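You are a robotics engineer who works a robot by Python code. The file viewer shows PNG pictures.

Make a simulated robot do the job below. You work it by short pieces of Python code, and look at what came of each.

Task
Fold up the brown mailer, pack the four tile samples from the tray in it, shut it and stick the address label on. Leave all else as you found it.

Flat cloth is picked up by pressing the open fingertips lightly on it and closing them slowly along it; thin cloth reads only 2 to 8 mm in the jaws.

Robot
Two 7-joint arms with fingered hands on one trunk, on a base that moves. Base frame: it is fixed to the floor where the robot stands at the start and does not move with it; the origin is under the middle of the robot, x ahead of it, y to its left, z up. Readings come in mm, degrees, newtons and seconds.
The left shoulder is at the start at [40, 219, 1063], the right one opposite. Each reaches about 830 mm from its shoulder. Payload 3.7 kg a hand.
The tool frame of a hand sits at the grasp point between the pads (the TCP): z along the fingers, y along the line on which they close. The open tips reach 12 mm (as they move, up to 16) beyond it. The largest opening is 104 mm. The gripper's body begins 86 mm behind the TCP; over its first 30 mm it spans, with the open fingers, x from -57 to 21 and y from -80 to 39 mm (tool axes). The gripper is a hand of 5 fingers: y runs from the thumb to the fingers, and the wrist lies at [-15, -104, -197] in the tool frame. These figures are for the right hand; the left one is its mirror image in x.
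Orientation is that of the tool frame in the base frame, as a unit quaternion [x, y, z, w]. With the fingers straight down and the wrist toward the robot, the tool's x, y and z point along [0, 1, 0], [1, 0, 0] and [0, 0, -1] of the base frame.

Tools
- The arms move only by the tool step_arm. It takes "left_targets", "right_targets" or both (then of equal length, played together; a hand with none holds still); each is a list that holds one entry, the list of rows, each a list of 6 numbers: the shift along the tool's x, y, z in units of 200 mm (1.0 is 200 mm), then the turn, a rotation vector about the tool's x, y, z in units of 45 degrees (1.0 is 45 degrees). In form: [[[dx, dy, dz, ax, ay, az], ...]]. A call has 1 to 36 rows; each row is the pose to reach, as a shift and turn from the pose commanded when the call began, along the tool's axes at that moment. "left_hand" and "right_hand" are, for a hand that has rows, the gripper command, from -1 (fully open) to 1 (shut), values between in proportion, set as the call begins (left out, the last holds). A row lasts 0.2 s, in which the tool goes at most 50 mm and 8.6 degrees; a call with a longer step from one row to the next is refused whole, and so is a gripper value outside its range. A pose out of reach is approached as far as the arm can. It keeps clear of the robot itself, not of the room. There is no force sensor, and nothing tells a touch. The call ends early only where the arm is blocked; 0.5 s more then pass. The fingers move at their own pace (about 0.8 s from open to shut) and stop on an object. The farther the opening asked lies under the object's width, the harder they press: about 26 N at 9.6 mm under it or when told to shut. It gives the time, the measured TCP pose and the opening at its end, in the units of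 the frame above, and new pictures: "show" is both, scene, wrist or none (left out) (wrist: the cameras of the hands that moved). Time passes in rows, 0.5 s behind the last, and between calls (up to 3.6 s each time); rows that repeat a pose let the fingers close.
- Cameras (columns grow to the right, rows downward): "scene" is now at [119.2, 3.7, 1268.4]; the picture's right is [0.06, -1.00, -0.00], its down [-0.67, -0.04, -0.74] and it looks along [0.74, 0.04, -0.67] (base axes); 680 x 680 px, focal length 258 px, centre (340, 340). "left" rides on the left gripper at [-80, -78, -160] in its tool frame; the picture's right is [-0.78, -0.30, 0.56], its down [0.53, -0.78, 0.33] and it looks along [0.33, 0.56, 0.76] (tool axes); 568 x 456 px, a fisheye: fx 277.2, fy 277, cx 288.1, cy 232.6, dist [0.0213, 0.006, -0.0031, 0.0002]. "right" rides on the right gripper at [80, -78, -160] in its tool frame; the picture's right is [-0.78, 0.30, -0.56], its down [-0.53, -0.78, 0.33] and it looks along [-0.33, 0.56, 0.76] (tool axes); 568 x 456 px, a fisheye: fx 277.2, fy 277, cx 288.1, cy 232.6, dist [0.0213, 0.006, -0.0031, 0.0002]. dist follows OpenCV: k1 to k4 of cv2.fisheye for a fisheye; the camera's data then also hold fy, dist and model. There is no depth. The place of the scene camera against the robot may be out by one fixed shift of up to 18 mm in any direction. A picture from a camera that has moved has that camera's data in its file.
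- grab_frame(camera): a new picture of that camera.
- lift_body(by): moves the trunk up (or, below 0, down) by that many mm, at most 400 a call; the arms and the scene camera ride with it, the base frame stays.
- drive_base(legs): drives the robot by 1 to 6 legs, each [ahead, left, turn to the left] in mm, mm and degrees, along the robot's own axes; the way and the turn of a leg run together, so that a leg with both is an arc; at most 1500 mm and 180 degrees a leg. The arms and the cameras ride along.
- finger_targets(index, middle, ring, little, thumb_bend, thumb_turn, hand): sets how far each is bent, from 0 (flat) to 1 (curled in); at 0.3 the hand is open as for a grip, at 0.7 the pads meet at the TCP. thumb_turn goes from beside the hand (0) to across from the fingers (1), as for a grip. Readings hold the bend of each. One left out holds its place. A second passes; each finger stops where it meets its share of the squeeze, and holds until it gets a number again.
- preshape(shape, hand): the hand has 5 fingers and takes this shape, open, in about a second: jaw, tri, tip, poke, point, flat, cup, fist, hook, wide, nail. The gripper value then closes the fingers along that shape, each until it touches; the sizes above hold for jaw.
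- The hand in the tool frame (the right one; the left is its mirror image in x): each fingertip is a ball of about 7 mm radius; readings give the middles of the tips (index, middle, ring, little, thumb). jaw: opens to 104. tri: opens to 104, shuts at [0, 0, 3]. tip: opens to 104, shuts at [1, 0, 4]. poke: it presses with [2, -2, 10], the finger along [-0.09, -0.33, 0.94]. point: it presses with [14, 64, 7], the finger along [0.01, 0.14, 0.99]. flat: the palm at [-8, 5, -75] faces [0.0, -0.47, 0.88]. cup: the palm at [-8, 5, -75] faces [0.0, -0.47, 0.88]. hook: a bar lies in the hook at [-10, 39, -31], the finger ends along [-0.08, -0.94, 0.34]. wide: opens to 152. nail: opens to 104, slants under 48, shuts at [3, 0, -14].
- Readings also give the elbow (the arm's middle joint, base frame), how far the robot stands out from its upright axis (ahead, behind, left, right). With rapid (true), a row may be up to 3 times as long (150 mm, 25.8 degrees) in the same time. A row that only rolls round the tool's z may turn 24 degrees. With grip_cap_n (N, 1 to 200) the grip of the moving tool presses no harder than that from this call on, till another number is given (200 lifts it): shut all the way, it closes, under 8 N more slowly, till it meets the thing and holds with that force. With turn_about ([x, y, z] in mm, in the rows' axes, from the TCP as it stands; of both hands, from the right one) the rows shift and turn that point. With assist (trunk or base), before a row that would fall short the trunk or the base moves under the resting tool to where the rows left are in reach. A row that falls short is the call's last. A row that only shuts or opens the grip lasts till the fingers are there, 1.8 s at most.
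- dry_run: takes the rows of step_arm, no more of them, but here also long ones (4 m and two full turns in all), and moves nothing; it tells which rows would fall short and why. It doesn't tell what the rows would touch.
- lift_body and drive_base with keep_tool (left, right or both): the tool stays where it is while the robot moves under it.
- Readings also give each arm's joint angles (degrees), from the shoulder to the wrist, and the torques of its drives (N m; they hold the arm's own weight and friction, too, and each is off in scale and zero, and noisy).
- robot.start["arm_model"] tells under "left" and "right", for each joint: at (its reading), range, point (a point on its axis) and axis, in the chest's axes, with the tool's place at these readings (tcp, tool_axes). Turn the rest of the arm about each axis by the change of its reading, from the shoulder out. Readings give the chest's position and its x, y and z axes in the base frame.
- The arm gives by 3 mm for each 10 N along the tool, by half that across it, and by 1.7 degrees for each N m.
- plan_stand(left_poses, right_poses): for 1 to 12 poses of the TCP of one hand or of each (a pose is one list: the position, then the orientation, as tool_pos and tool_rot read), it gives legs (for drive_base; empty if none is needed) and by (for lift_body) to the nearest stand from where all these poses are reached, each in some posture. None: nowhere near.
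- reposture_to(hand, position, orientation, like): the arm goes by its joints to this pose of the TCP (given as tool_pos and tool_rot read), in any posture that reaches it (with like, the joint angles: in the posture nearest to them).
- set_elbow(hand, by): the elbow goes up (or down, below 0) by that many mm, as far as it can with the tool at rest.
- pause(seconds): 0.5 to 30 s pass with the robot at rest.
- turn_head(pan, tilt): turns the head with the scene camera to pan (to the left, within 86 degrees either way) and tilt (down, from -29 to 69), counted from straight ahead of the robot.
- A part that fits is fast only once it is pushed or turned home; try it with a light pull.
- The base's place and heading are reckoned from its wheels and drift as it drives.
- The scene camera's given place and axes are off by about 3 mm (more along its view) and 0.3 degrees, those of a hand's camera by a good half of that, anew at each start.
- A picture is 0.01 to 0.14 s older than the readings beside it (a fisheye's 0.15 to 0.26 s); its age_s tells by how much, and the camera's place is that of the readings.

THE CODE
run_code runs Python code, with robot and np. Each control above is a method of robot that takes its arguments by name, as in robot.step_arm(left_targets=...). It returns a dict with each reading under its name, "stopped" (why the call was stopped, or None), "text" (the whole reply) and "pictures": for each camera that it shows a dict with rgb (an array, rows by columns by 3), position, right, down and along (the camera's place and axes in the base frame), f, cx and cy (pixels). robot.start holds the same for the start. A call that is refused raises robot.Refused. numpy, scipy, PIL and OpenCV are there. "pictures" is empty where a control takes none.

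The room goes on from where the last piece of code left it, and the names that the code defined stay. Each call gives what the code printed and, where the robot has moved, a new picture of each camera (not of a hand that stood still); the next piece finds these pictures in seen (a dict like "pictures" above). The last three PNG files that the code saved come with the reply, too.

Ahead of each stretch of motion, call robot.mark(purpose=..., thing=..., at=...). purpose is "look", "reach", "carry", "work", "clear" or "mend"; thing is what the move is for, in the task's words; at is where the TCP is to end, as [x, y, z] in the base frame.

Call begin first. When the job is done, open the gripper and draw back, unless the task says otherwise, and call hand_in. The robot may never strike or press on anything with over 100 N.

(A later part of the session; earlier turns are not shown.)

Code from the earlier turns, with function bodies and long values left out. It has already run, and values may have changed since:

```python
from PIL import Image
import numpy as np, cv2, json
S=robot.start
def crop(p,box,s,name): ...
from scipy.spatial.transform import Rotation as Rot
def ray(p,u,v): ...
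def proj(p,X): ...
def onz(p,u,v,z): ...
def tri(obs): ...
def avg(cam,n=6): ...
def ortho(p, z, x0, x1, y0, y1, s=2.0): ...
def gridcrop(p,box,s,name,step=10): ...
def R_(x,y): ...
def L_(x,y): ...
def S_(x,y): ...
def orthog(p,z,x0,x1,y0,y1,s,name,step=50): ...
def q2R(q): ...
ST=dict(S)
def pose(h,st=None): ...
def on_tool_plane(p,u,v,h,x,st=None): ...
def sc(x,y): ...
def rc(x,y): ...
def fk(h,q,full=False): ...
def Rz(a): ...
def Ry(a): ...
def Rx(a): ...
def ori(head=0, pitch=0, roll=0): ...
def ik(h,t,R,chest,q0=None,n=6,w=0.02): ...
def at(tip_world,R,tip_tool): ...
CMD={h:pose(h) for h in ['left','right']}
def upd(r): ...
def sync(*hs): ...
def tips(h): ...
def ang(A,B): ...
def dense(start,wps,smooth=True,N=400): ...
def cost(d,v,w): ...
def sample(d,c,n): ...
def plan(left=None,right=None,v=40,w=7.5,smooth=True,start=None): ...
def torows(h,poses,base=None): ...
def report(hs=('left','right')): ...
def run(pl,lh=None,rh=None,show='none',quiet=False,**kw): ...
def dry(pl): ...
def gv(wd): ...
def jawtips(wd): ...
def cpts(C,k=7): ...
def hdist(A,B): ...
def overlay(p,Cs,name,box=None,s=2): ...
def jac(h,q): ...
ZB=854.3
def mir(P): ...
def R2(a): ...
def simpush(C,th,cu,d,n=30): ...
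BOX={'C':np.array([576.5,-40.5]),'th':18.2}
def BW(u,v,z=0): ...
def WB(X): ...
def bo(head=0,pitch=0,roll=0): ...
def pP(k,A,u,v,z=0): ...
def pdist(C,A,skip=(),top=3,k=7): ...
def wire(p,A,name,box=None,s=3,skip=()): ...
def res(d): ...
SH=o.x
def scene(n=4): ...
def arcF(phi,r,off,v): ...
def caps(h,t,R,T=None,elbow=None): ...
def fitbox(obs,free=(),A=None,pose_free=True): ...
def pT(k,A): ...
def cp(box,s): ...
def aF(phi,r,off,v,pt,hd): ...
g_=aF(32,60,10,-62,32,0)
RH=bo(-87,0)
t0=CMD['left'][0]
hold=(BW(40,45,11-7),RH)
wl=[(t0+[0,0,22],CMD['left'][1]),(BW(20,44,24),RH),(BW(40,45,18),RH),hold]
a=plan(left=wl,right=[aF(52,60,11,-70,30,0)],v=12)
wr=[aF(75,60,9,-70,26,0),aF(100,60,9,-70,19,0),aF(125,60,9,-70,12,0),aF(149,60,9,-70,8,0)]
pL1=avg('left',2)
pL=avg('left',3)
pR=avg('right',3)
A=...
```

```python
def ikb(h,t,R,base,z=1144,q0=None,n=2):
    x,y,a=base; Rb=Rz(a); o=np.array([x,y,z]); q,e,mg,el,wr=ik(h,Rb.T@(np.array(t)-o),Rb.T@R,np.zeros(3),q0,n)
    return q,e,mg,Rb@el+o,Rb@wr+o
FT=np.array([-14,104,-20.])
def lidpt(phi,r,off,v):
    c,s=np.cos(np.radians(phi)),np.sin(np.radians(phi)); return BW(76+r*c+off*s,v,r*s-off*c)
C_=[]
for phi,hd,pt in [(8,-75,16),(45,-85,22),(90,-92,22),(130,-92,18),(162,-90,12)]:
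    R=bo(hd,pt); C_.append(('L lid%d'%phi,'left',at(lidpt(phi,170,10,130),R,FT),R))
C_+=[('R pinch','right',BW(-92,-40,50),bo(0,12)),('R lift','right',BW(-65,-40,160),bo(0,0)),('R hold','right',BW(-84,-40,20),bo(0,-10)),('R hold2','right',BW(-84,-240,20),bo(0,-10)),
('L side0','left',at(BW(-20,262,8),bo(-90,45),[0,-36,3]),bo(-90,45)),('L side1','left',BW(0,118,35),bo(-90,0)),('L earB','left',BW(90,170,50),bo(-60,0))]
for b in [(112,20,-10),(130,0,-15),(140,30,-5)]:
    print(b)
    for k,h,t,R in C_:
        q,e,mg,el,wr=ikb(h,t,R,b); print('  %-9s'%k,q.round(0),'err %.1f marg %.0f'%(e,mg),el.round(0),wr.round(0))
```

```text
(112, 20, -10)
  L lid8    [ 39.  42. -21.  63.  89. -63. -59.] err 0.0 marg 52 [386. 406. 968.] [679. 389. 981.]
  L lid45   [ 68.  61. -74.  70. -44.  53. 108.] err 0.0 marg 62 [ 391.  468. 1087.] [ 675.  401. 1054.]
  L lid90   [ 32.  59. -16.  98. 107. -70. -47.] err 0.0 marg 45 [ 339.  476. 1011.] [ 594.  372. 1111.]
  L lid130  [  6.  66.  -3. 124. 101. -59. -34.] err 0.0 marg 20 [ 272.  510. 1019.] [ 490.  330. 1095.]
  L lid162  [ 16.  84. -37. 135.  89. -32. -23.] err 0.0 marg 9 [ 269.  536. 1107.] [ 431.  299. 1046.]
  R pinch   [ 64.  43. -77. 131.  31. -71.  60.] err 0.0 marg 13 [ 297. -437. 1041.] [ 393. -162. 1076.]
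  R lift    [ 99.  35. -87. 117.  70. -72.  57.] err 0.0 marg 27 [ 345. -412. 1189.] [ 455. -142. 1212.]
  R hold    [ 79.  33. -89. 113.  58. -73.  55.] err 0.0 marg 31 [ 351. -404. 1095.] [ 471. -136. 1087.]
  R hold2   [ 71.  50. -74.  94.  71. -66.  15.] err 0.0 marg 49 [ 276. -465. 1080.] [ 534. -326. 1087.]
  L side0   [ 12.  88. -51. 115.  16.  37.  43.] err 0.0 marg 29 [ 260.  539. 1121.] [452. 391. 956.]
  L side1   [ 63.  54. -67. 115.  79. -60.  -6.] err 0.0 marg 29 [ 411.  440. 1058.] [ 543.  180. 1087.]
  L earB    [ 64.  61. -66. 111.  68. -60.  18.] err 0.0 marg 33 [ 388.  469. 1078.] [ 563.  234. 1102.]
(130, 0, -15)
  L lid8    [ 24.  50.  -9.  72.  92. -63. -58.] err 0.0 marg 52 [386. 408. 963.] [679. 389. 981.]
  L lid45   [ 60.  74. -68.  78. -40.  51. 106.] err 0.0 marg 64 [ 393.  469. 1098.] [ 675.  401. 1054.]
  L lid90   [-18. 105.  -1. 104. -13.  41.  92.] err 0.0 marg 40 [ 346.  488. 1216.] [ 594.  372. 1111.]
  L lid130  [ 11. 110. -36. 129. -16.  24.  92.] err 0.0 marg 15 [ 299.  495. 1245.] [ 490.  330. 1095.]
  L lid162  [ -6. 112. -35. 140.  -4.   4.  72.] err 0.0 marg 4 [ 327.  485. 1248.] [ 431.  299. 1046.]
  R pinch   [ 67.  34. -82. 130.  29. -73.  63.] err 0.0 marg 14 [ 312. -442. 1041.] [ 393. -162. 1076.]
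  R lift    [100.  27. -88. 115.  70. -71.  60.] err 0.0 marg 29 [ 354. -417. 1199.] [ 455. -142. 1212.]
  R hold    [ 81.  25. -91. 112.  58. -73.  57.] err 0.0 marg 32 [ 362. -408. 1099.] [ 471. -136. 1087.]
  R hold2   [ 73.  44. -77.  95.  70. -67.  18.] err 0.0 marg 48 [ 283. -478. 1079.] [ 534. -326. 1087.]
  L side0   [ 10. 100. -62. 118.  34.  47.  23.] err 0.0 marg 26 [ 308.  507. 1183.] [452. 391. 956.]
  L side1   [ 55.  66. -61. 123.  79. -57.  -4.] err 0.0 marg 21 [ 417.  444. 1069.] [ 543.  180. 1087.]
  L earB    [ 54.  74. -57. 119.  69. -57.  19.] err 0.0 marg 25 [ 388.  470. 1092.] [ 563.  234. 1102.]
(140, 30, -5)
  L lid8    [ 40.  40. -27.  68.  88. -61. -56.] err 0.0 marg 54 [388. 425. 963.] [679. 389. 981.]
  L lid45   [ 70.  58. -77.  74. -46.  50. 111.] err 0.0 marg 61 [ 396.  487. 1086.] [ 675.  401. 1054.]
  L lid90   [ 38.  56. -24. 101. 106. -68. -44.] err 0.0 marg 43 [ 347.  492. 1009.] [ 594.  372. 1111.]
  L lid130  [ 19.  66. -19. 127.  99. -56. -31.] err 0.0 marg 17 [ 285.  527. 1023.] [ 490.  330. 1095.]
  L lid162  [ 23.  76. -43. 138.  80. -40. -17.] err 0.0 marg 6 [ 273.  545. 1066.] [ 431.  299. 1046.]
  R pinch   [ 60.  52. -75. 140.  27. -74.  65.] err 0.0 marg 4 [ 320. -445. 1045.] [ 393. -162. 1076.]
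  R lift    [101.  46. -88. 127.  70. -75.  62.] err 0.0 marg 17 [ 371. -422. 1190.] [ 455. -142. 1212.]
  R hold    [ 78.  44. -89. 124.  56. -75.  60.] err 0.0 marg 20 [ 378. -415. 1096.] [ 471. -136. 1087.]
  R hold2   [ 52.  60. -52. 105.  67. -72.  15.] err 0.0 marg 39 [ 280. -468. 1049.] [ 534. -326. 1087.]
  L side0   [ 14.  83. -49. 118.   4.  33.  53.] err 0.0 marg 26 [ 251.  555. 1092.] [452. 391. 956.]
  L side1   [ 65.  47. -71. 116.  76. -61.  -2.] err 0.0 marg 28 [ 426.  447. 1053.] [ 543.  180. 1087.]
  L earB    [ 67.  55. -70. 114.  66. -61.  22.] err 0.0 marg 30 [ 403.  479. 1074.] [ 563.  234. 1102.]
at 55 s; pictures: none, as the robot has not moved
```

```python
Lw=(np.array([545,300,965.]),ori(-52,14))
wl=[(CMD['left'][0]+[0,0,50],CMD['left'][1]),(np.array([590,150,975.]),ori(-60,8)),Lw]
Rp=(BW(-92.5,-45,49),bo(0,12))
pl=plan(left=wl,right=[Rp],v=35); d=dry(pl)
print(min(pdist(caps('left',*a),{'front':73},skip=('base',),top=1) for a in pl['left'][1:]))
robot.mark(purpose='reach',thing='brown mailer, lid and front wall',at=Rp[0].tolist())
if 'every row' in d['text']:
    r=run(pl)
    r=upd(robot.drive_base(legs=[[90,0,-10]],keep_tool='right')); print(r['stopped'],ST['robot x, y, heading']); report(); sync()
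    print(WB(tips('right')).round(1),WB(tips('left')).round(1))
```

```text
12 rows; every row is in reach
left fingertips at the last pose, as now bent (base frame): [[575.0, 252.0, 979.0], [588.0, 263.0, 978.0], [602.0, 273.0, 982.0], [608.0, 288.0, 1001.0], [507.0, 347.0, 952.0]]
right fingertips at the last pose, as now bent (base frame): [[557.0, -92.0, 907.0], [562.0, -109.0, 907.0], [567.0, -124.0, 911.0], [570.0, -138.0, 923.0], [493.0, -120.0, 893.0]]
[(41.6, 'outL', 'th')]
left tcp [543.5 300.8 967. ] err [-1.5  0.8  2. ] 0.3 deg w 95.4 q [50, 57, -32, 87, 97, -69, -38] elb [ 191.  480. 1043.]
   tips tool [[-5.7, 59.1, 3.1], [10.6, 58.4, 4.2], [28.4, 59.9, 0.3], [43.0, 56.9, -20.0], [-1.2, -60.1, 1.3]] tq [10.27, 6.64, 6.77, 1.01, 0.63, 0.35, -0.11]
right tcp [ 525.8 -108.5  904.4] err [ 0.7 -0.6  1.1] 0.3 deg w 55.1 q [35, 25, -32, 115, 25, -82, 25] elb [ 221. -343.  916.]
   tips tool [[6.4, 35.2, 3.8], [-11.6, 35.7, 3.9], [-27.5, 35.8, 0.3], [-42.1, 37.7, -12.5], [0.7, -35.7, 3.1]] tq [10.36, 2.37, 4.9, 6.1, -0.25, 1.36, -0.04]
None [92.7, -7.4, -10.0]
left tcp [682.2 192.9 967.8] err [ 137.2 -107.1    2.8] 10.2 deg w 95.4 q [50, 57, -32, 87, 97, -69, -38] elb [ 365.  432. 1039.]
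   tips tool [[-5.7, 59.1, 3.1], [10.6, 58.4, 4.2], [28.4, 59.9, 0.3], [43.0, 56.9, -20.0], [-1.2, -60.1, 1.3]] tq [10.49, 6.59, 6.7, 0.72, 0.61, 0.31, -0.1]
right tcp [ 528.4 -111.4  902.6] err [ 3.3 -3.5 -0.7] 0.3 deg w 55.1 q [32, 19, -41, 126, 20, -88, 27] elb [ 250. -350.  896.]
   tips tool [[6.4, 35.2, 3.8], [-11.6, 35.7, 3.9], [-27.5, 35.8, 0.3], [-42.1, 37.7, -12.5], [0.7, -35.7, 3.1]] tq [9.57, -0.39, 3.97, 5.27, -0.24, 1.36, 0.02]
[[ -55.2  -43.1   51.8]
 [ -54.8  -61.1   51.8]
 [ -55.5  -77.    55.4]
 [ -56.3  -91.6   68.3]
 [-124.8  -48.5   37.9]] [[155.1 133.  125. ]
 [171.1 136.1 123.7]
 [188.7 138.5 127.9]
 [201.9 148.7 146.8]
 [140.4 248.1  97.5]]
at 64 s; pictures: scene, right, left
```

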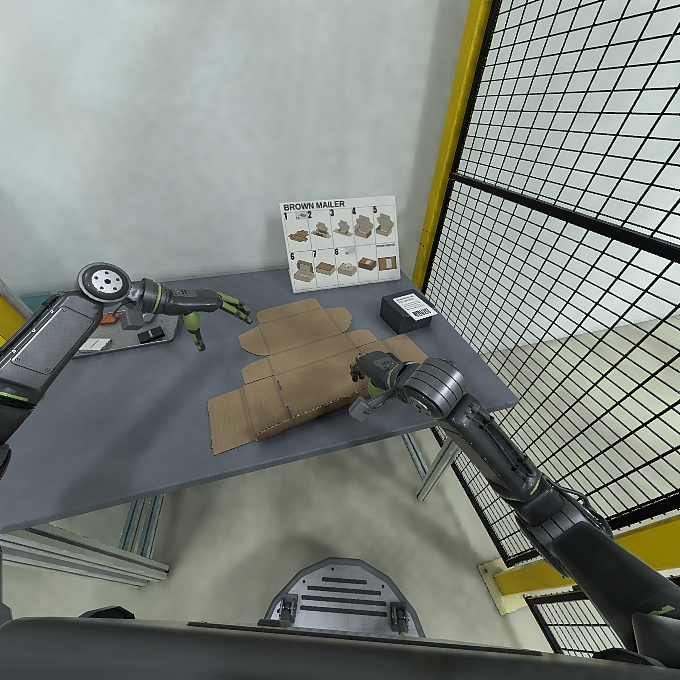

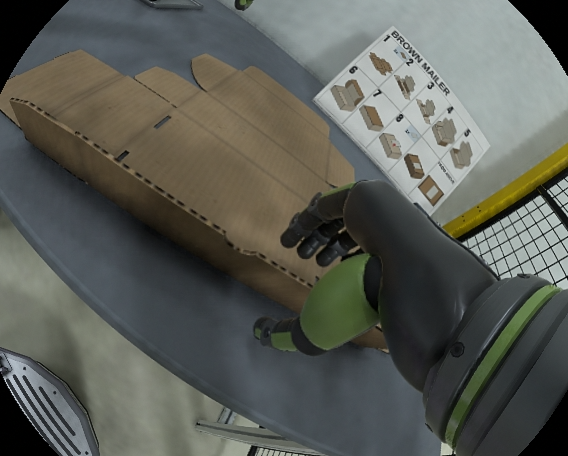

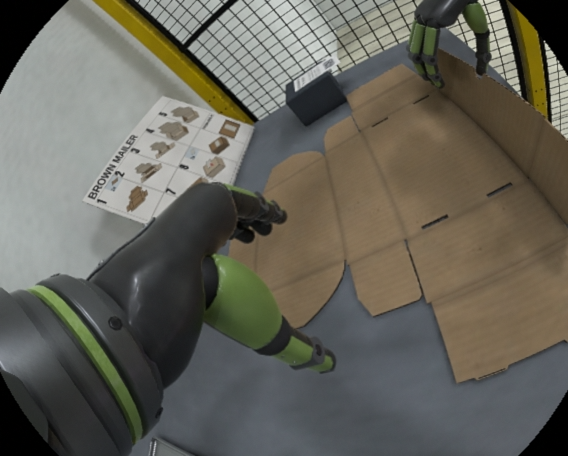

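```python
def scene(n=4):
    q=avg('scene',n); q['position']=q['position']+Rz(ST['robot x, y, heading'][2])@SH; return q
pL=avg('left',3); pR=avg('right',3)
A=fitbox([(pL,(435,221),'base',(40,113.5)),(pL,(499.5,189.5),'base',(-40,113.5)),(pL,(379.5,122),'base',(40,-113.5)),(pL,(406,240),'base',(77,115)),(pL,(345,260),'back',(151,109)),(pL,(457,383),'inL',(72,274)),(pL,(324,152),'back',(151,-109)),
 (pR,(162,122),'base',(40,113.5)),(pR,(81,50),'inL',(72,274)),(pR,(206,54),'wingL',(271,174)),(pR,(10,101),'earFL',(-132,188))],('front',),{'front':73})
robot.mark(purpose='reach',thing='brown mailer, lid',at=BW(250,200,40).tolist())
r=upd(robot.preshape(shape='flat',hand='left')); report(['left']); print(ST['left_bend'])
pS=scene(); gridcrop(pS,(60,250,300,400),4,'a.png')
```

```text
C [602.9 -38.1] th 18.5 {'front': 68.0} res [ 0.6  0.2  0.4 -0.9 -0.  -0.1 -0.5 -3.2  1.  -0.8 -0.8  1.4  0.2  3.9
  0.5  0.4  0.3 -0.9 -0.  -0.6 -0.3 -0.3]
left tcp [682.  192.9 968. ] err [-0.2  0.   0.2] 0.0 deg w 0.0 q [50, 57, -32, 87, 97, -69, -38] elb [ 365.  432. 1039.]
   tips tool [[-11.4, 92.2, -19.8], [10.4, 104.1, -17.6], [33.3, 94.6, -20.7], [52.9, 71.9, -30.4], [-46.7, 52.1, -46.1]] tq [10.21, 6.97, 6.88, 0.7, 0.69, 0.46, -0.1]
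[0.02, 0.02, 0.02, 0.05, 0.32, 0.09]
at 67 s; pictures: scene, left, a.png
```

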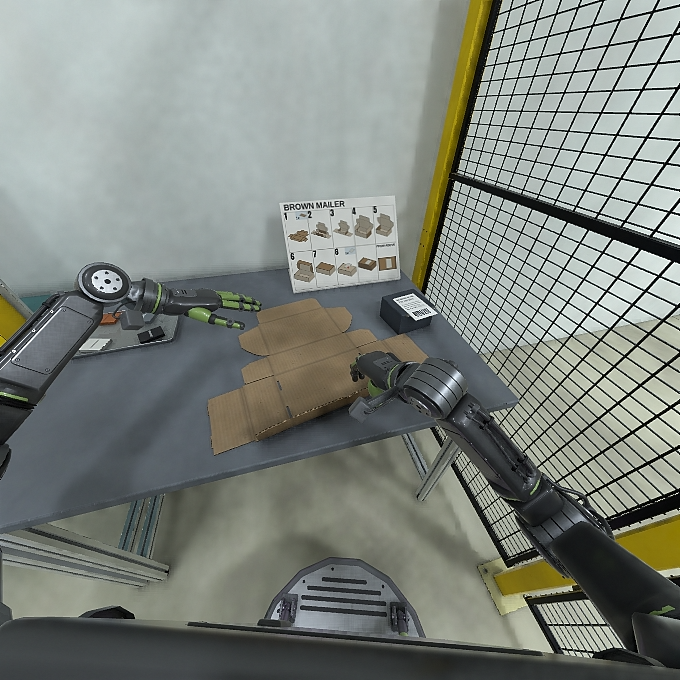

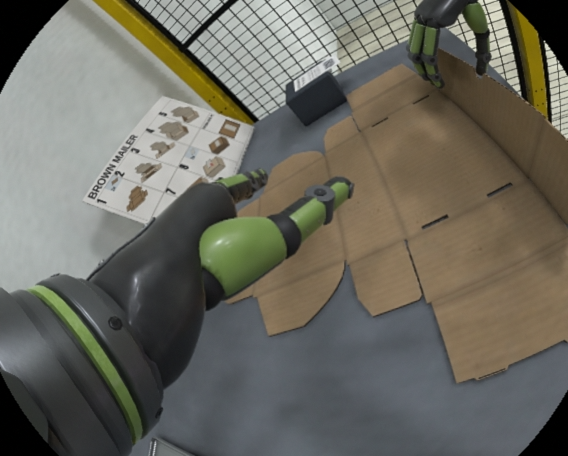

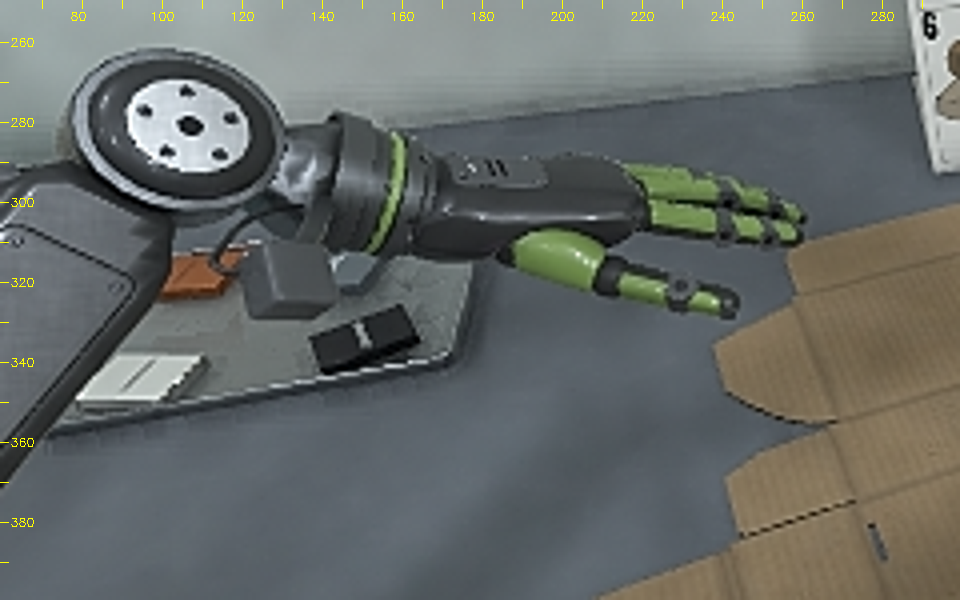

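```python
pL=avg('left',3); pR=avg('right',3)
wire(pR,{'front':72},'a.png',(0,20,400,380),3); wire(pL,{'front':72},'b.png',(330,0,568,260),4)
```

```text
at 67 s; pictures: a.png, b.png
```

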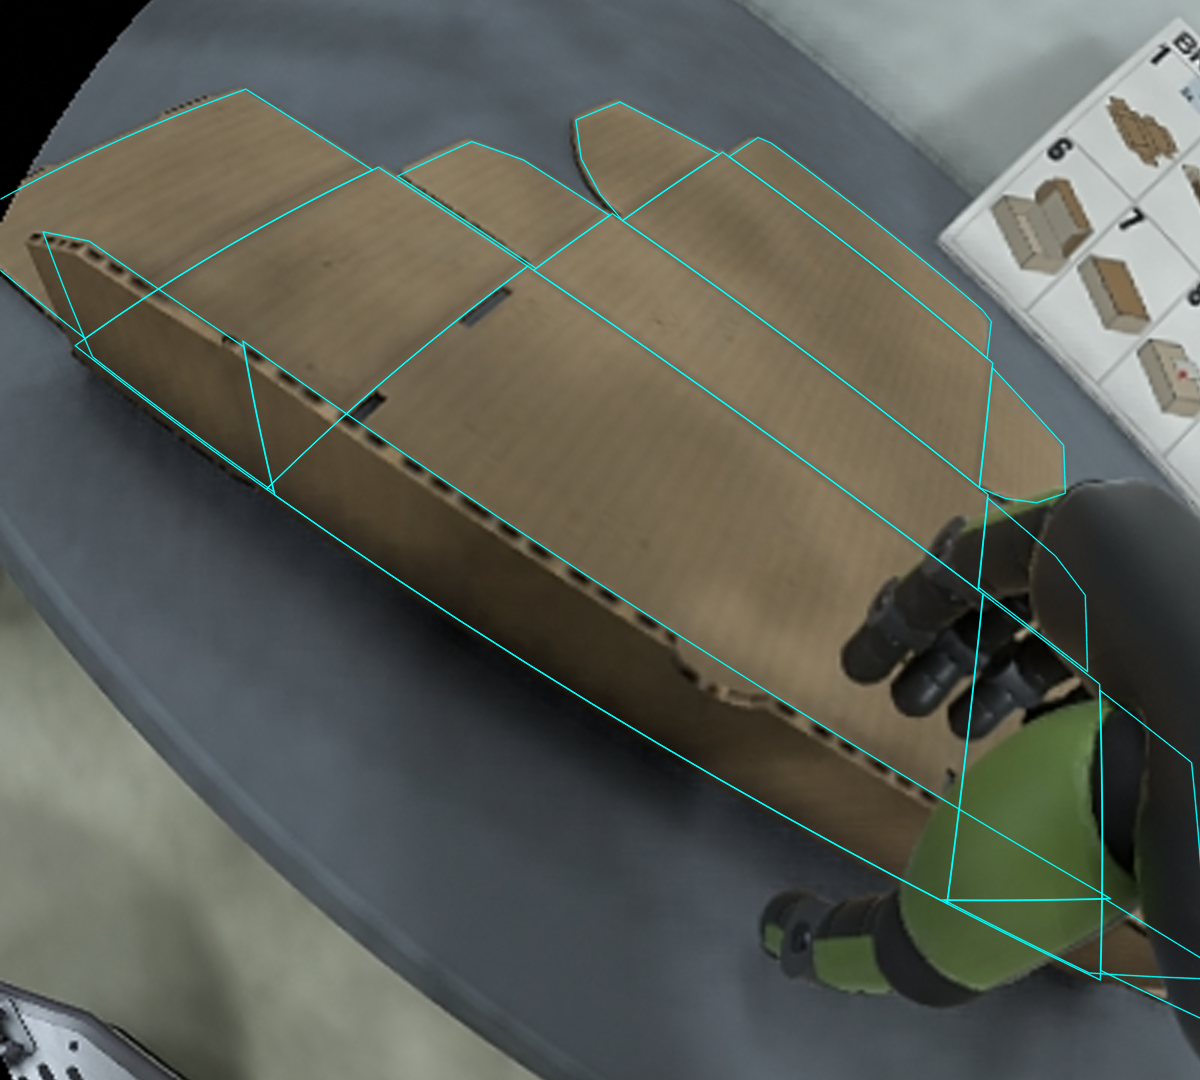

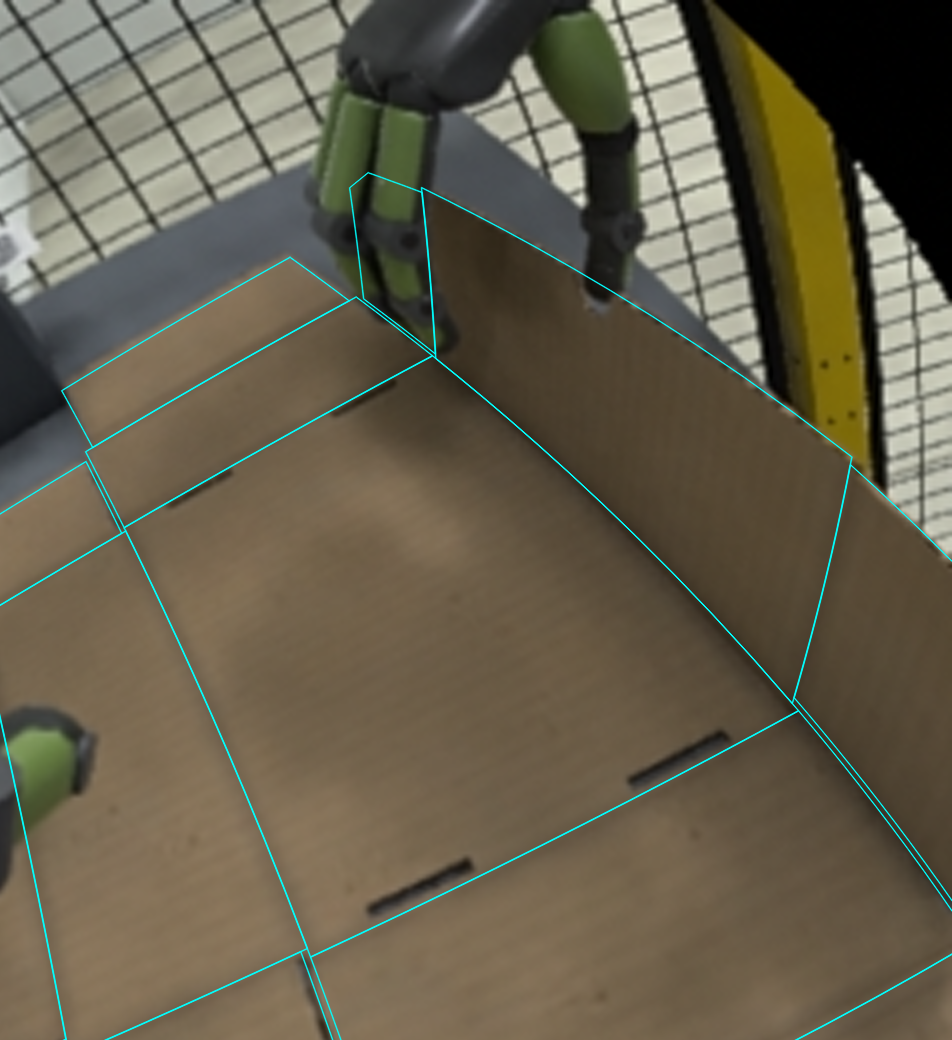

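```python
IF=np.array(ST['left_fingertips'][0])
def liftp(a,v=-47):
    c,s=np.cos(np.radians(a)),np.sin(np.radians(a)); du,dz=-462.5,49
    return (BW(369+du*c+dz*s,v,-du*s+dz*c),bo(0,14-a))
RLf=bo(-80,15)
Lpre=(at(BW(218,205,16),RLf,IF),RLf)
a=plan(right=[liftp(0)]); 
b=plan(right=[liftp(7),liftp(14),liftp(21)],left=[(at(BW(205,212,80),RLf,IF),RLf),Lpre],v=20,start={'right':liftp(0),'left':CMD['left']})
print(WB(tips('left')).round(0)); d=dry(b)
print([pdist(caps('left',*l),{'tilt':0},top=1)[0] for l in b['left']][::2])
robot.mark(purpose='work',thing='brown mailer, raise its front',at=liftp(21)[0].tolist())
if 'every row' in d['text']:
    r=run({'right':a['right']*3},rh=1,grip_cap_n=18)
    print(r['text'][-300:])
    r=run(b); print(WB(tips('left')).round(1))
```

```text
[[151. 109. 156.]
 [174. 100. 156.]
 [195. 114. 157.]
 [211. 141. 161.]
 [109. 148. 171.]]
13 rows; every row is in reach
left fingertips at the last pose, as now bent (base frame): [[744.0, 226.0, 870.0], [769.0, 226.0, 870.0], [784.0, 245.0, 872.0], [790.0, 276.0, 875.0], [691.0, 248.0, 885.0]]
right fingertips at the last pose, as now bent (base frame): [[605.0, -80.0, 1058.0], [610.0, -96.0, 1058.0], [617.0, -111.0, 1062.0], [624.0, -124.0, 1074.0], [540.0, -108.0, 1068.0]]
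[(146.3, 'back', 'f0'), (137.7, 'wingL', 'f0'), (123.8, 'wingL', 'f1'), (103.5, 'wingL', 'f1'), (74.1, 'wingL', 'f1'), (40.3, 'wingL', 'f1'), (20.5, 'wingL', 'f1')]
right tcp [ 529.1 -111.1  903.6] err [0.1 1.1 0.3] 0.3 deg w 28.3 q [31, 20, -40, 126, 20, -86, 27] elb [ 242. -354.  893.]
   tips tool [[5.6, 20.2, 3.8], [-11.2, 19.8, 4.8], [-26.5, 21.3, -0.3], [-42.3, 25.0, -11.9], [0.0, -23.4, 3.0]] tq [9.25, -0.12, 3.93, 6.06, -0.26, 1.26, 0.05]
of: [60.0, -230.0]
trunk travel left (down, up): [-382.0, 90.0]
robot x, y, heading: [92.7, -7.3, -10.0]
stands out: [638.0, 355.0, 553.0, 386.0]
chest position: [95.1, -8.0, 1144.2]
chest axes: [[0.9843, -0.1763, -0.0017], [0.1763, 0.9843, -0.0013], [0.0019, 0.001, 1.0]]
head pan, tilt: [3.3, 42.0]
left tcp [712.9 305.7 827. ] err [-1.9  1.1 -0.3] 0.3 deg w 96.0 q [42, 52, -28, 54, 105, -70, -74] elb [ 361.  413. 1009.]
   tips tool [[-11.5, 96.3, -24.9], [10.6, 106.0, -18.9], [31.2, 97.5, -23.7], [54.3, 74.8, -36.5], [-40.6, 56.7, -46.3]] tq [10.07, 9.07, 5.38, 2.09, 0.99, -0.16, -0.05]
right tcp [ 574.   -95.9 1065.8] err [-0.8  1.1  0. ] 0.2 deg w 0.0 q [81, 15, -53, 96, 61, -103, 38] elb [ 386. -350. 1111.]
   tips tool [[6.9, 6.0, 4.0], [-11.5, 0.7, 2.9], [-26.4, 3.5, 0.0], [-43.4, 4.8, -12.5], [0.1, 0.2, 1.2]] tq [13.56, 0.61, 5.85, 2.08, -0.3, 0.92, 0.05]
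[[217.4 203.9  21.4]
 [241.1 197.1  18. ]
 [259.7 210.   20.5]
 [277.9 238.9  27. ]
 [181.  241.7  32. ]]
at 72 s; pictures: scene, right, left
```

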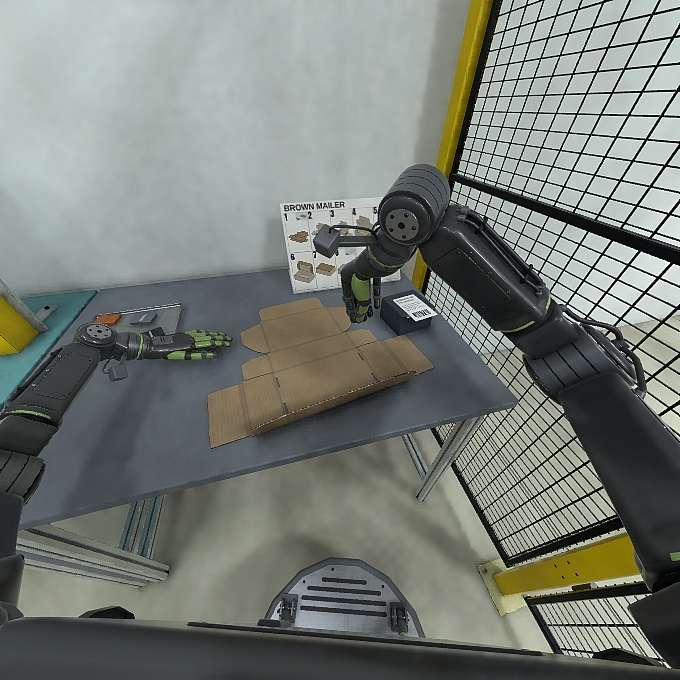

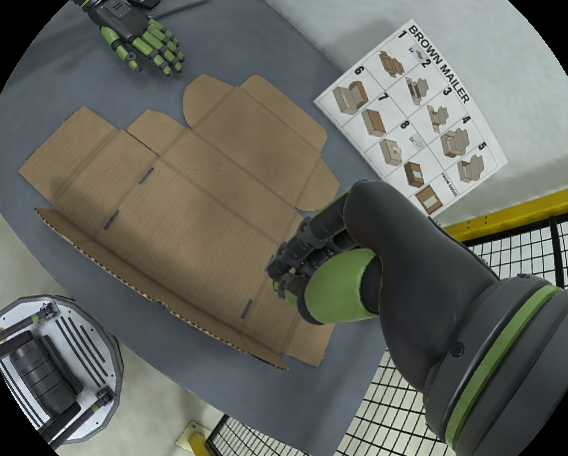

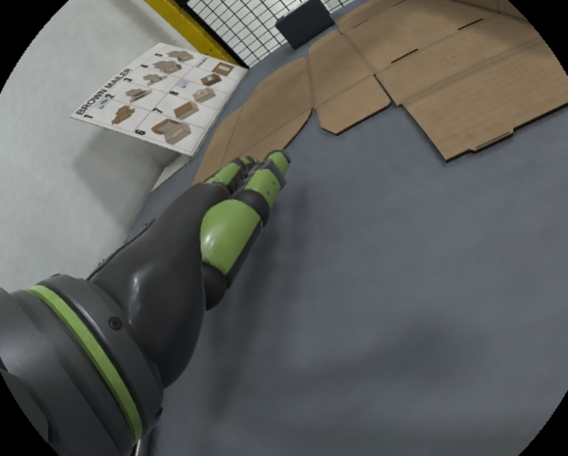

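```python
pR=avg('right',3); pL=avg('left',3)
A=fitbox([(pR,(146,176),'base',(40,113.5)),(pR,(111,219.5),'base',(-40,113.5)),(pR,(247,309),'base',(-40,-113.5)),(pR,(83,106),'inL',(72,274)),(pR,(18,172),'inL',(-72,274)),(pR,(318,367),'inR',(-72,-274)),(pR,(203,73),'wingL',(271,174)),(pR,(34,209),'earFL',(-132,188)),(pR,(289,369),'earFR',(-132,-188)),
 (pL,(404,55),'base',(40,113.5)),(pL,(470,26),'base',(-40,113.5)),(pL,(446,159),'inL',(72,274))],('front',),{'front':72})
def grip(h,val,**kw):
    r=upd(robot.step_arm(**{h+'_targets':[[[0.]*6]],h+'_hand':val},**kw)); 
    print(h,'width',ST[h+'_gripper_width'],ST[h+'_fingertips'],r['stopped']); return r
def extra(r):
    known=set(k for k in S.keys())
    return {k:v for k,v in r.items() if k not in known}
robot.mark(purpose='mend',thing='brown mailer, front wall',at=liftp(0)[0].tolist())
r=run(plan(right=[liftp(12),liftp(5),liftp(0)],v=25),rh=gv(50))
r=grip('right',1,grip_cap_n=20); print(extra(r))
```

```text
C [610.1 -31.1] th 16.6 {'front': 67.2} res [ 0.4 -0.5  1.1 -0.7 -0.4 -1.7  1.6 -1.7 -0.2 -0.4 -0.4 -0.4 -0.  -0.2
  0.5  0.  -0.7 -0.2  0.7 -1.8  0.5 -4.8  0.2 -0.3]
right tcp [ 533.3 -101.   905. ] err [-0.6  1.8  1.7] 0.1 deg w 49.8 q [52, 32, -64, 126, 24, -78, 52] elb [ 290. -417.  979.]
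   tips tool [[6.3, 32.1, 4.2], [-11.1, 31.8, 4.5], [-27.3, 32.0, -0.4], [-43.2, 35.0, -12.4], [0.2, -33.2, 3.2]] tq [10.16, 1.13, 5.71, 4.49, -0.47, 0.88, 0.02]
right width 0.0 [[10.5, 3.7, 3.3], [-11.4, 4.2, 3.4], [-28.2, 3.0, 0.0], [-42.9, 2.3, -12.5], [2.8, -7.6, 3.3]] None
{"right joints allow a turn about the tool's z of": [50.0, -230.0]}
at 76 s; pictures: scene, right
```

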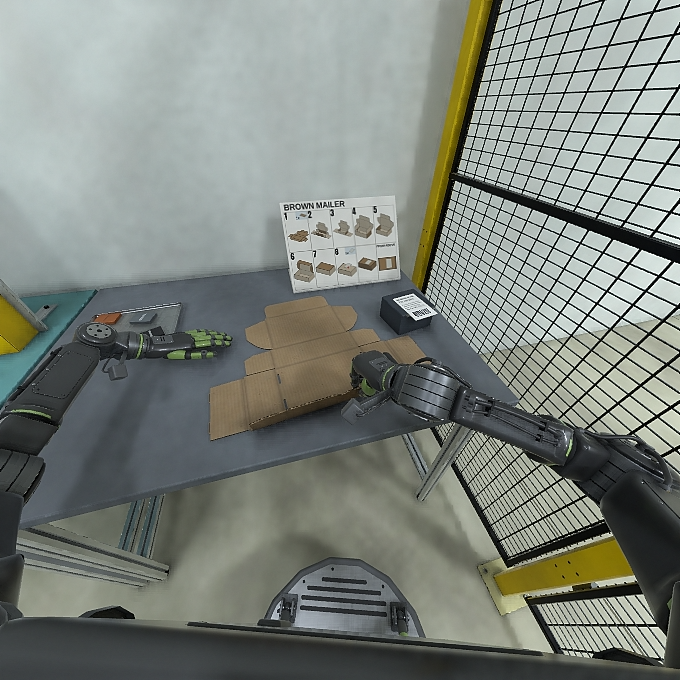

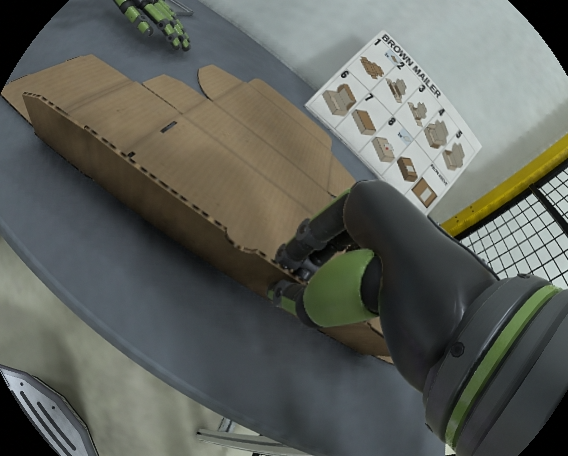

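```python
pR=avg('right',3); pS=scene()
A=fitbox([(pR,(169,127),'base',(40,113.5)),(pR,(85,54),'inL',(72,274)),(pR,(1,93),'inL',(-72,274)),(pR,(211,64),'wingL',(271,174)),(pR,(25,94),'earFL',(-132,188)),(pS,(209,387),'inL',(72,274)),(pS,(210,440),'inL',(-72,274)),(pS,(412,336),'inR',(72,-274))],('front',),{'front':72})
def rot_about(P,axis_pt,axis,deg):
    Q=Rot.from_rotvec(np.array(axis,float)/np.linalg.norm(axis)*np.radians(deg)).as_matrix(); return (axis_pt+Q@(P[0]-axis_pt),Q@P[1])
def bax(u,v): return np.r_[R2(BOX['th'])@np.array([u,v],float),0]
G0=CMD['right']; print(WB(G0[0]).round(1))
b=plan(right=[rot_about(G0,BW(369,0,-2.5),bax(0,1),a) for a in(7,14,21)],v=20)
robot.mark(purpose='work',thing='brown mailer, raise its front',at=b['right'][-1][0].tolist())
r=run(b); pL=avg('left',3); print(WB(tips('left')).round(1)); gridcrop(pL,(160,20,480,260),3,'a.png')
```

```text
C [614.  -35.5] th 14.3 {'front': 68.6} res [-0.   0.2  7.4  0.  -5.1 -2.   1.2  0.4 -0.3 -0.3  1.3  1.7  1.3  2.8
 -4.7 -1.2]
[-94.3 -45.4  49. ]
right tcp [ 579.5  -89.6 1067.2] err [-2.1  1.   1.3] 0.4 deg w 0.0 q [81, 14, -53, 95, 60, -103, 40] elb [ 390. -346. 1110.]
   tips tool [[4.3, 6.0, 3.9], [-11.4, 4.2, 3.4], [-28.3, 1.8, 0.1], [-42.9, 2.3, -12.5], [0.5, -7.3, 3.1]] tq [13.91, 0.2, 5.41, 1.81, -0.29, 1.01, 0.06]
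[[190.8 219.   21.4]
 [214.9 213.8  18. ]
 [232.6 228.1  20.4]
 [248.8 258.2  26.9]
 [151.9 254.2  32.1]]
at 79 s; pictures: scene, right, a.png
```

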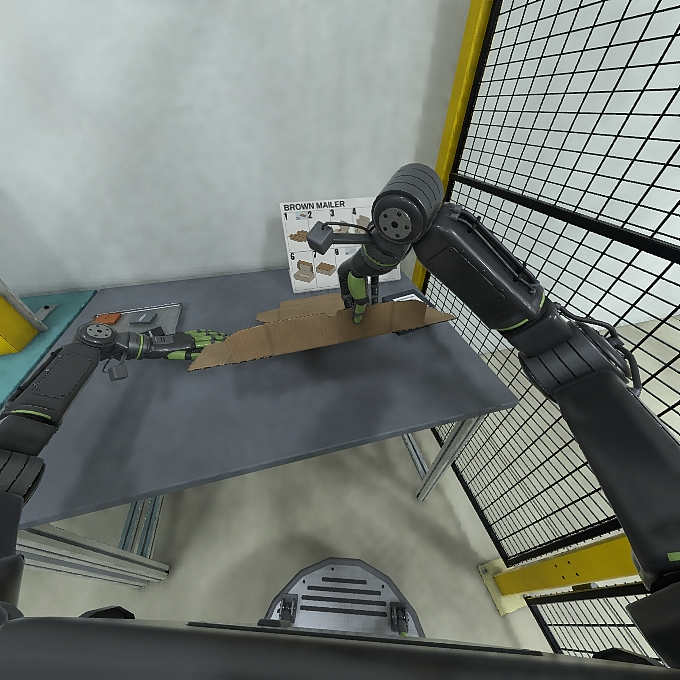

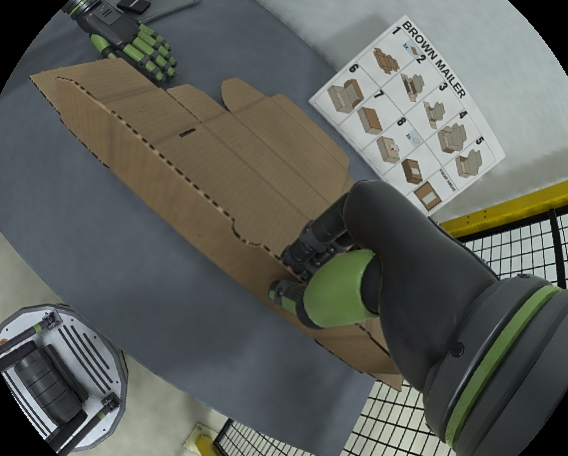

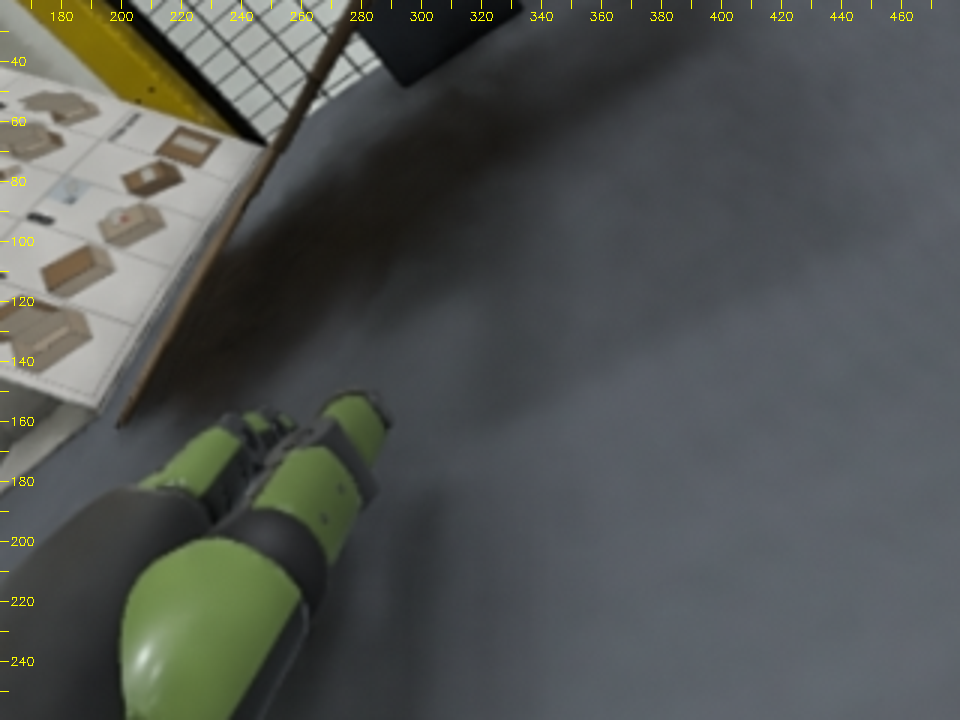

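```python
pR=avg('right',3); pS=scene()
BOXflat=dict(BOX)
obs=[(pR,(187,132),'base',(40,113.5)),(pR,(28,76),'inL',(-72,274)),(pR,(237,77),'wingL',(271,174)),(pR,(190,84),'earBL',(134,188)),(pR,(167,90),'earBL',(78,188)),(pR,(282,94),'tuck',(366,100)),(pS,(187,371),'inL',(-72,274)),(pS,(457,319),'inR',(-72,-274)),(pL,(198.5,162),'tuck',(368,96,-1)),(pL,(264,45),'wingL',(215,174,-1))]
A=fitbox(obs[:-1],('tilt','dz','back','roll'),{'tilt':21,'dz':100})
for k,uv in [('wingL',(271,174)),('wingL',(215,174)),('lid',(240,109)),('tuck',(369,95)),('tuck',(369,-95)),('earBL',(134,188))]: print(k,WB(pP(k,A,*uv)).round(1),pP(k,A,*uv).round(0))
print(WB(tips('left')).round(0)); wire(pR,A,'a.png',(0,0,400,300),3)
```

```text
C [636.2 -41.3] th 6.0 {'tilt': 22.0, 'dz': 101.1, 'back': 2.1, 'roll': -2.1} res [ 0.7  0.2  0.6  0.4  0.7  0.6 -0.5 -1.1 -2.  -0.3  0.5  1.1 -0.2 -0.5
  1.6  0.1 -0.9  1.4]
wingL [256.9 174.1  28.7] [874. 159. 883.]
wingL [204.3 174.1  47.7] [821. 153. 902.]
lid [228.7 109.1  41.5] [852.  91. 896.]
tuck [350.2  95.3  -2. ] [975.  90. 852.]
tuck [352.8 -94.5   4.6] [997. -98. 859.]
earBL [127.9 187.9  74.8] [744. 159. 929.]
[[136. 252.  21.]
 [160. 251.  18.]
 [176. 267.  20.]
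 [187. 300.  27.]
 [ 92. 282.  32.]]
at 79 s; pictures: a.png
```

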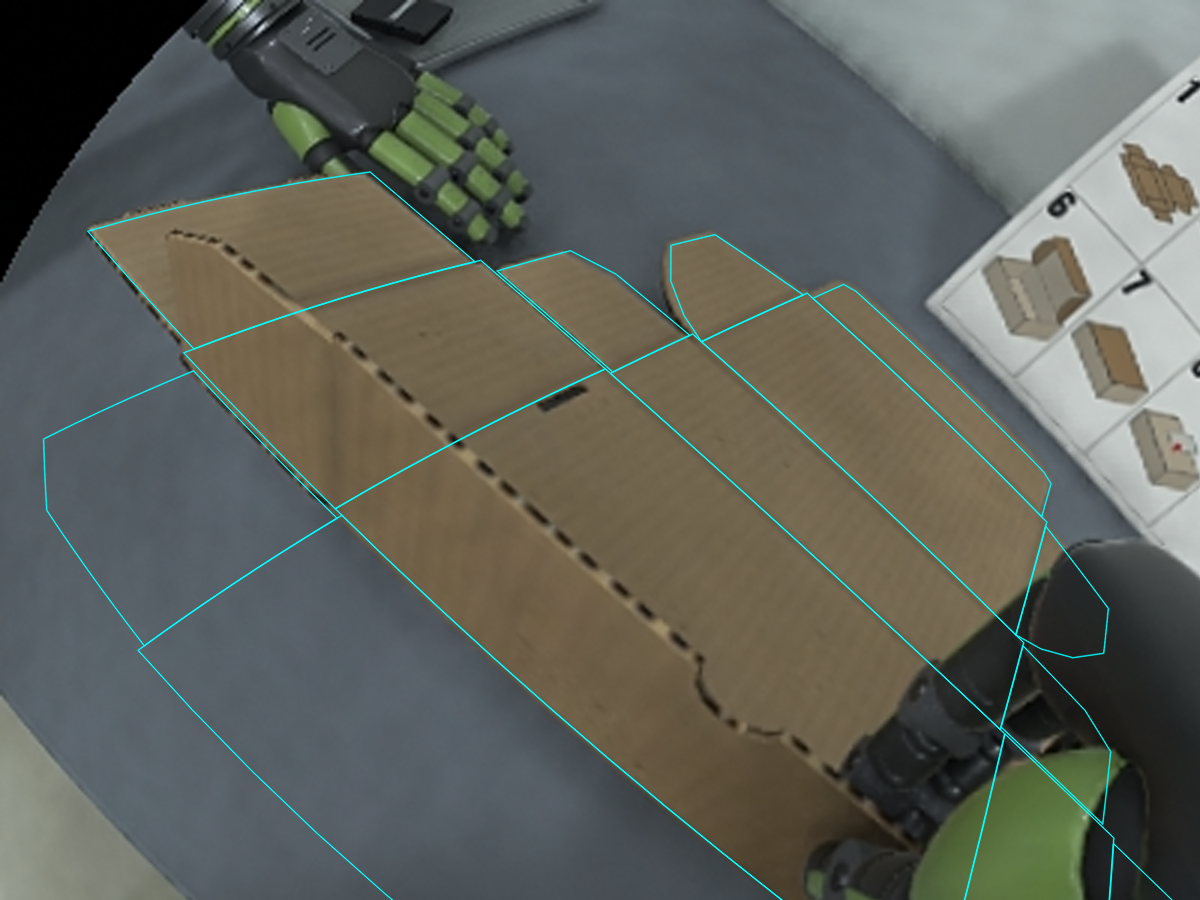

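```python
IF=np.array(ST['left_fingertips'][0])
G1=(CMD['right'][0]+[-35,4,2],Rz(4)@CMD['right'][1])
RLf=ori(-70,19)
wl=[(at([775,190,ZB+14],RLf,IF),RLf),(at([795,132,ZB+13],RLf,IF),RLf)]
pl=plan(left=wl,right=[G1],v=14); d=dry(pl)
robot.mark(purpose='reach',thing='brown mailer, lid',at=wl[-1][0].tolist())
if 'every row' in d['text']: r=run(pl)
pR=avg('right',3); gridcrop(pR,(0,0,400,300),3,'a.png'); print(tips('left').round(1))
```

```text
10 rows; left hand would fall short: row 5, 6, 7, 8, 9, 10 (row 5: the arm is stretched; short by 8.0 mm and 0.0 degrees; the last pose is in reach with the trunk moved by -50.0 mm; with assist the robot looks for a place from which the rows are in reach)
left fingertips at the last pose, as now bent (base frame): [[793.0, 132.0, 867.0], [819.0, 129.0, 864.0], [835.0, 145.0, 866.0], [848.0, 177.0, 871.0], [751.0, 165.0, 874.0]]
right fingertips at the last pose, as now bent (base frame): [[550.0, -80.0, 1064.0], [553.0, -95.0, 1065.0], [557.0, -112.0, 1068.0], [564.0, -125.0, 1080.0], [539.0, -88.0, 1067.0]]
[[744.8 223.9 875.7]
 [769.4 224.9 872.3]
 [783.  243.  874.7]
 [791.2 276.2 881.2]
 [698.3 248.4 886.4]]
at 79 s; pictures: scene, a.png
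```

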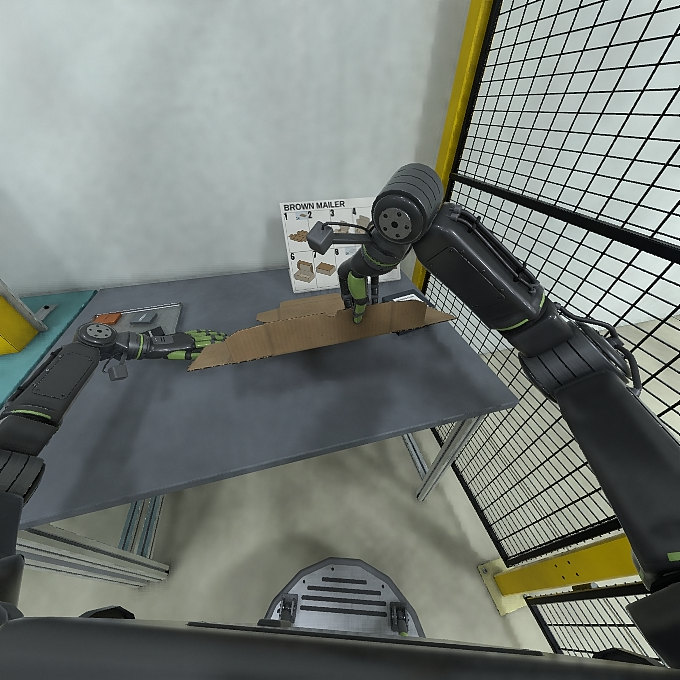

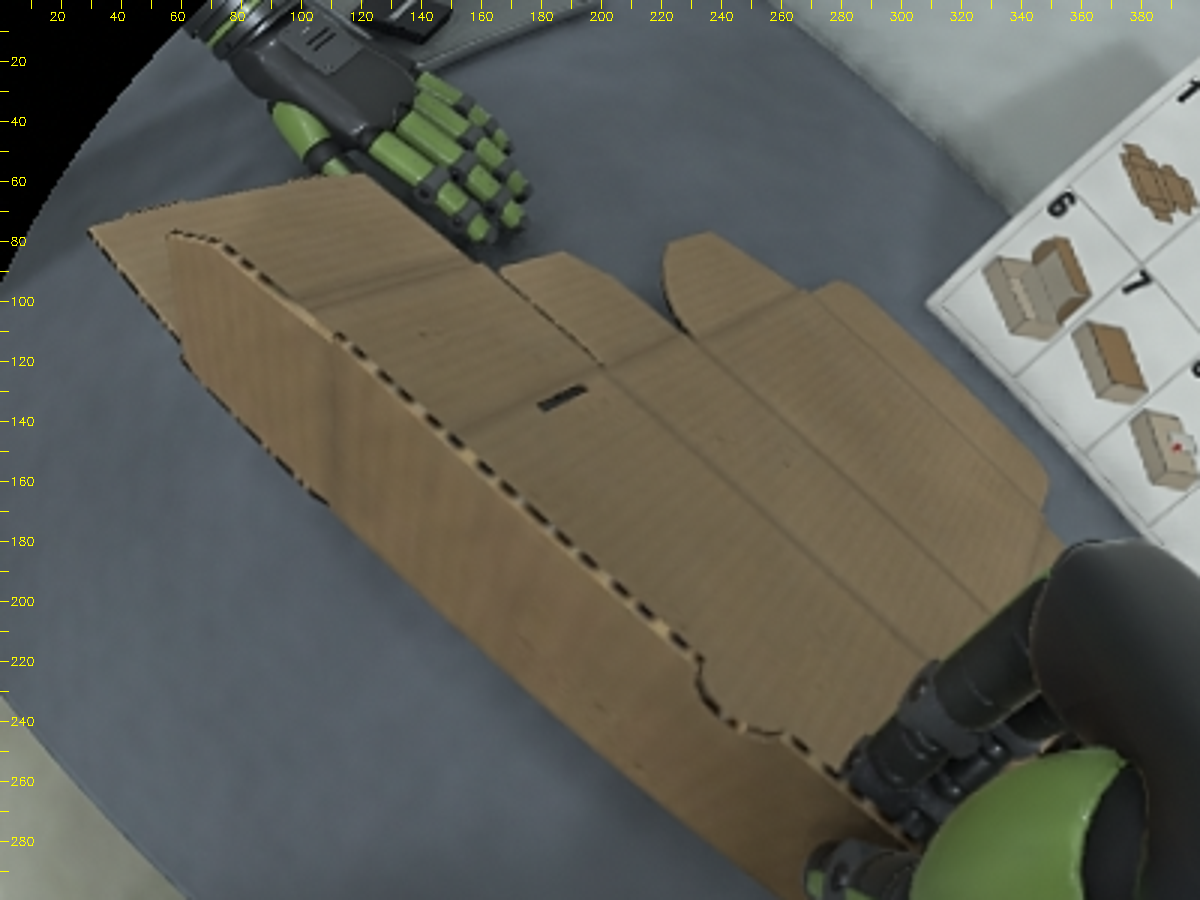

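```python
G1=(CMD['right'][0]+[-45,8,2],Rz(5)@CMD['right'][1])
RLf=ori(-60,19)
wl=[(at([765,188,ZB+13],RLf,IF),RLf),(at([787,135,ZB+12],RLf,IF),RLf)]
pl=plan(left=wl,right=[G1],v=14); d=dry(pl)
robot.mark(purpose='reach',thing='brown mailer, lid',at=wl[-1][0].tolist())
if 'every row' in d['text']:
    r=run(pl); pR=avg('right',3); gridcrop(pR,(0,0,400,300),3,'a.png'); print(tips('left').round(1))
```

```text
9 rows; every row is in reach
left fingertips at the last pose, as now bent (base frame): [[785.0, 135.0, 866.0], [811.0, 137.0, 863.0], [824.0, 155.0, 865.0], [831.0, 189.0, 870.0], [738.0, 160.0, 874.0]]
right fingertips at the last pose, as now bent (base frame): [[540.0, -76.0, 1064.0], [543.0, -91.0, 1065.0], [547.0, -108.0, 1068.0], [555.0, -121.0, 1080.0], [529.0, -84.0, 1067.0]]
left tcp [754.5 211.6 811.3] err [-1.  -1.  -0.1] 0.5 deg w 96.0 q [46, 41, -30, 52, 100, -62, -70] elb [389. 366. 986.]
   tips tool [[-11.5, 96.3, -24.9], [10.6, 106.0, -18.9], [31.7, 97.5, -23.5], [54.3, 74.8, -36.5], [-40.6, 56.7, -46.3]] tq [11.7, 7.2, 5.43, 3.06, 1.05, 0.0, -0.06]
right tcp [ 535.6  -81.8 1068.6] err [-1.   0.8  0.7] 0.2 deg w 0.0 q [85, 18, -58, 104, 69, -100, 45] elb [ 382. -367. 1127.]
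   tips tool [[5.6, 7.6, 4.0], [-11.4, 4.2, 3.4], [-26.4, 0.0, -0.4], [-42.9, 2.3, -12.5], [1.2, -6.5, 2.7]] tq [12.53, -0.35, 6.22, 1.02, -0.16, 0.84, -0.01]
[[785.9 133.6 865.6]
 [810.6 134.9 863. ]
 [824.2 153.7 864.7]
 [831.  187.2 869.8]
 [738.6 157.6 873.2]]
at 81 s; pictures: scene, right, left, a.png
```

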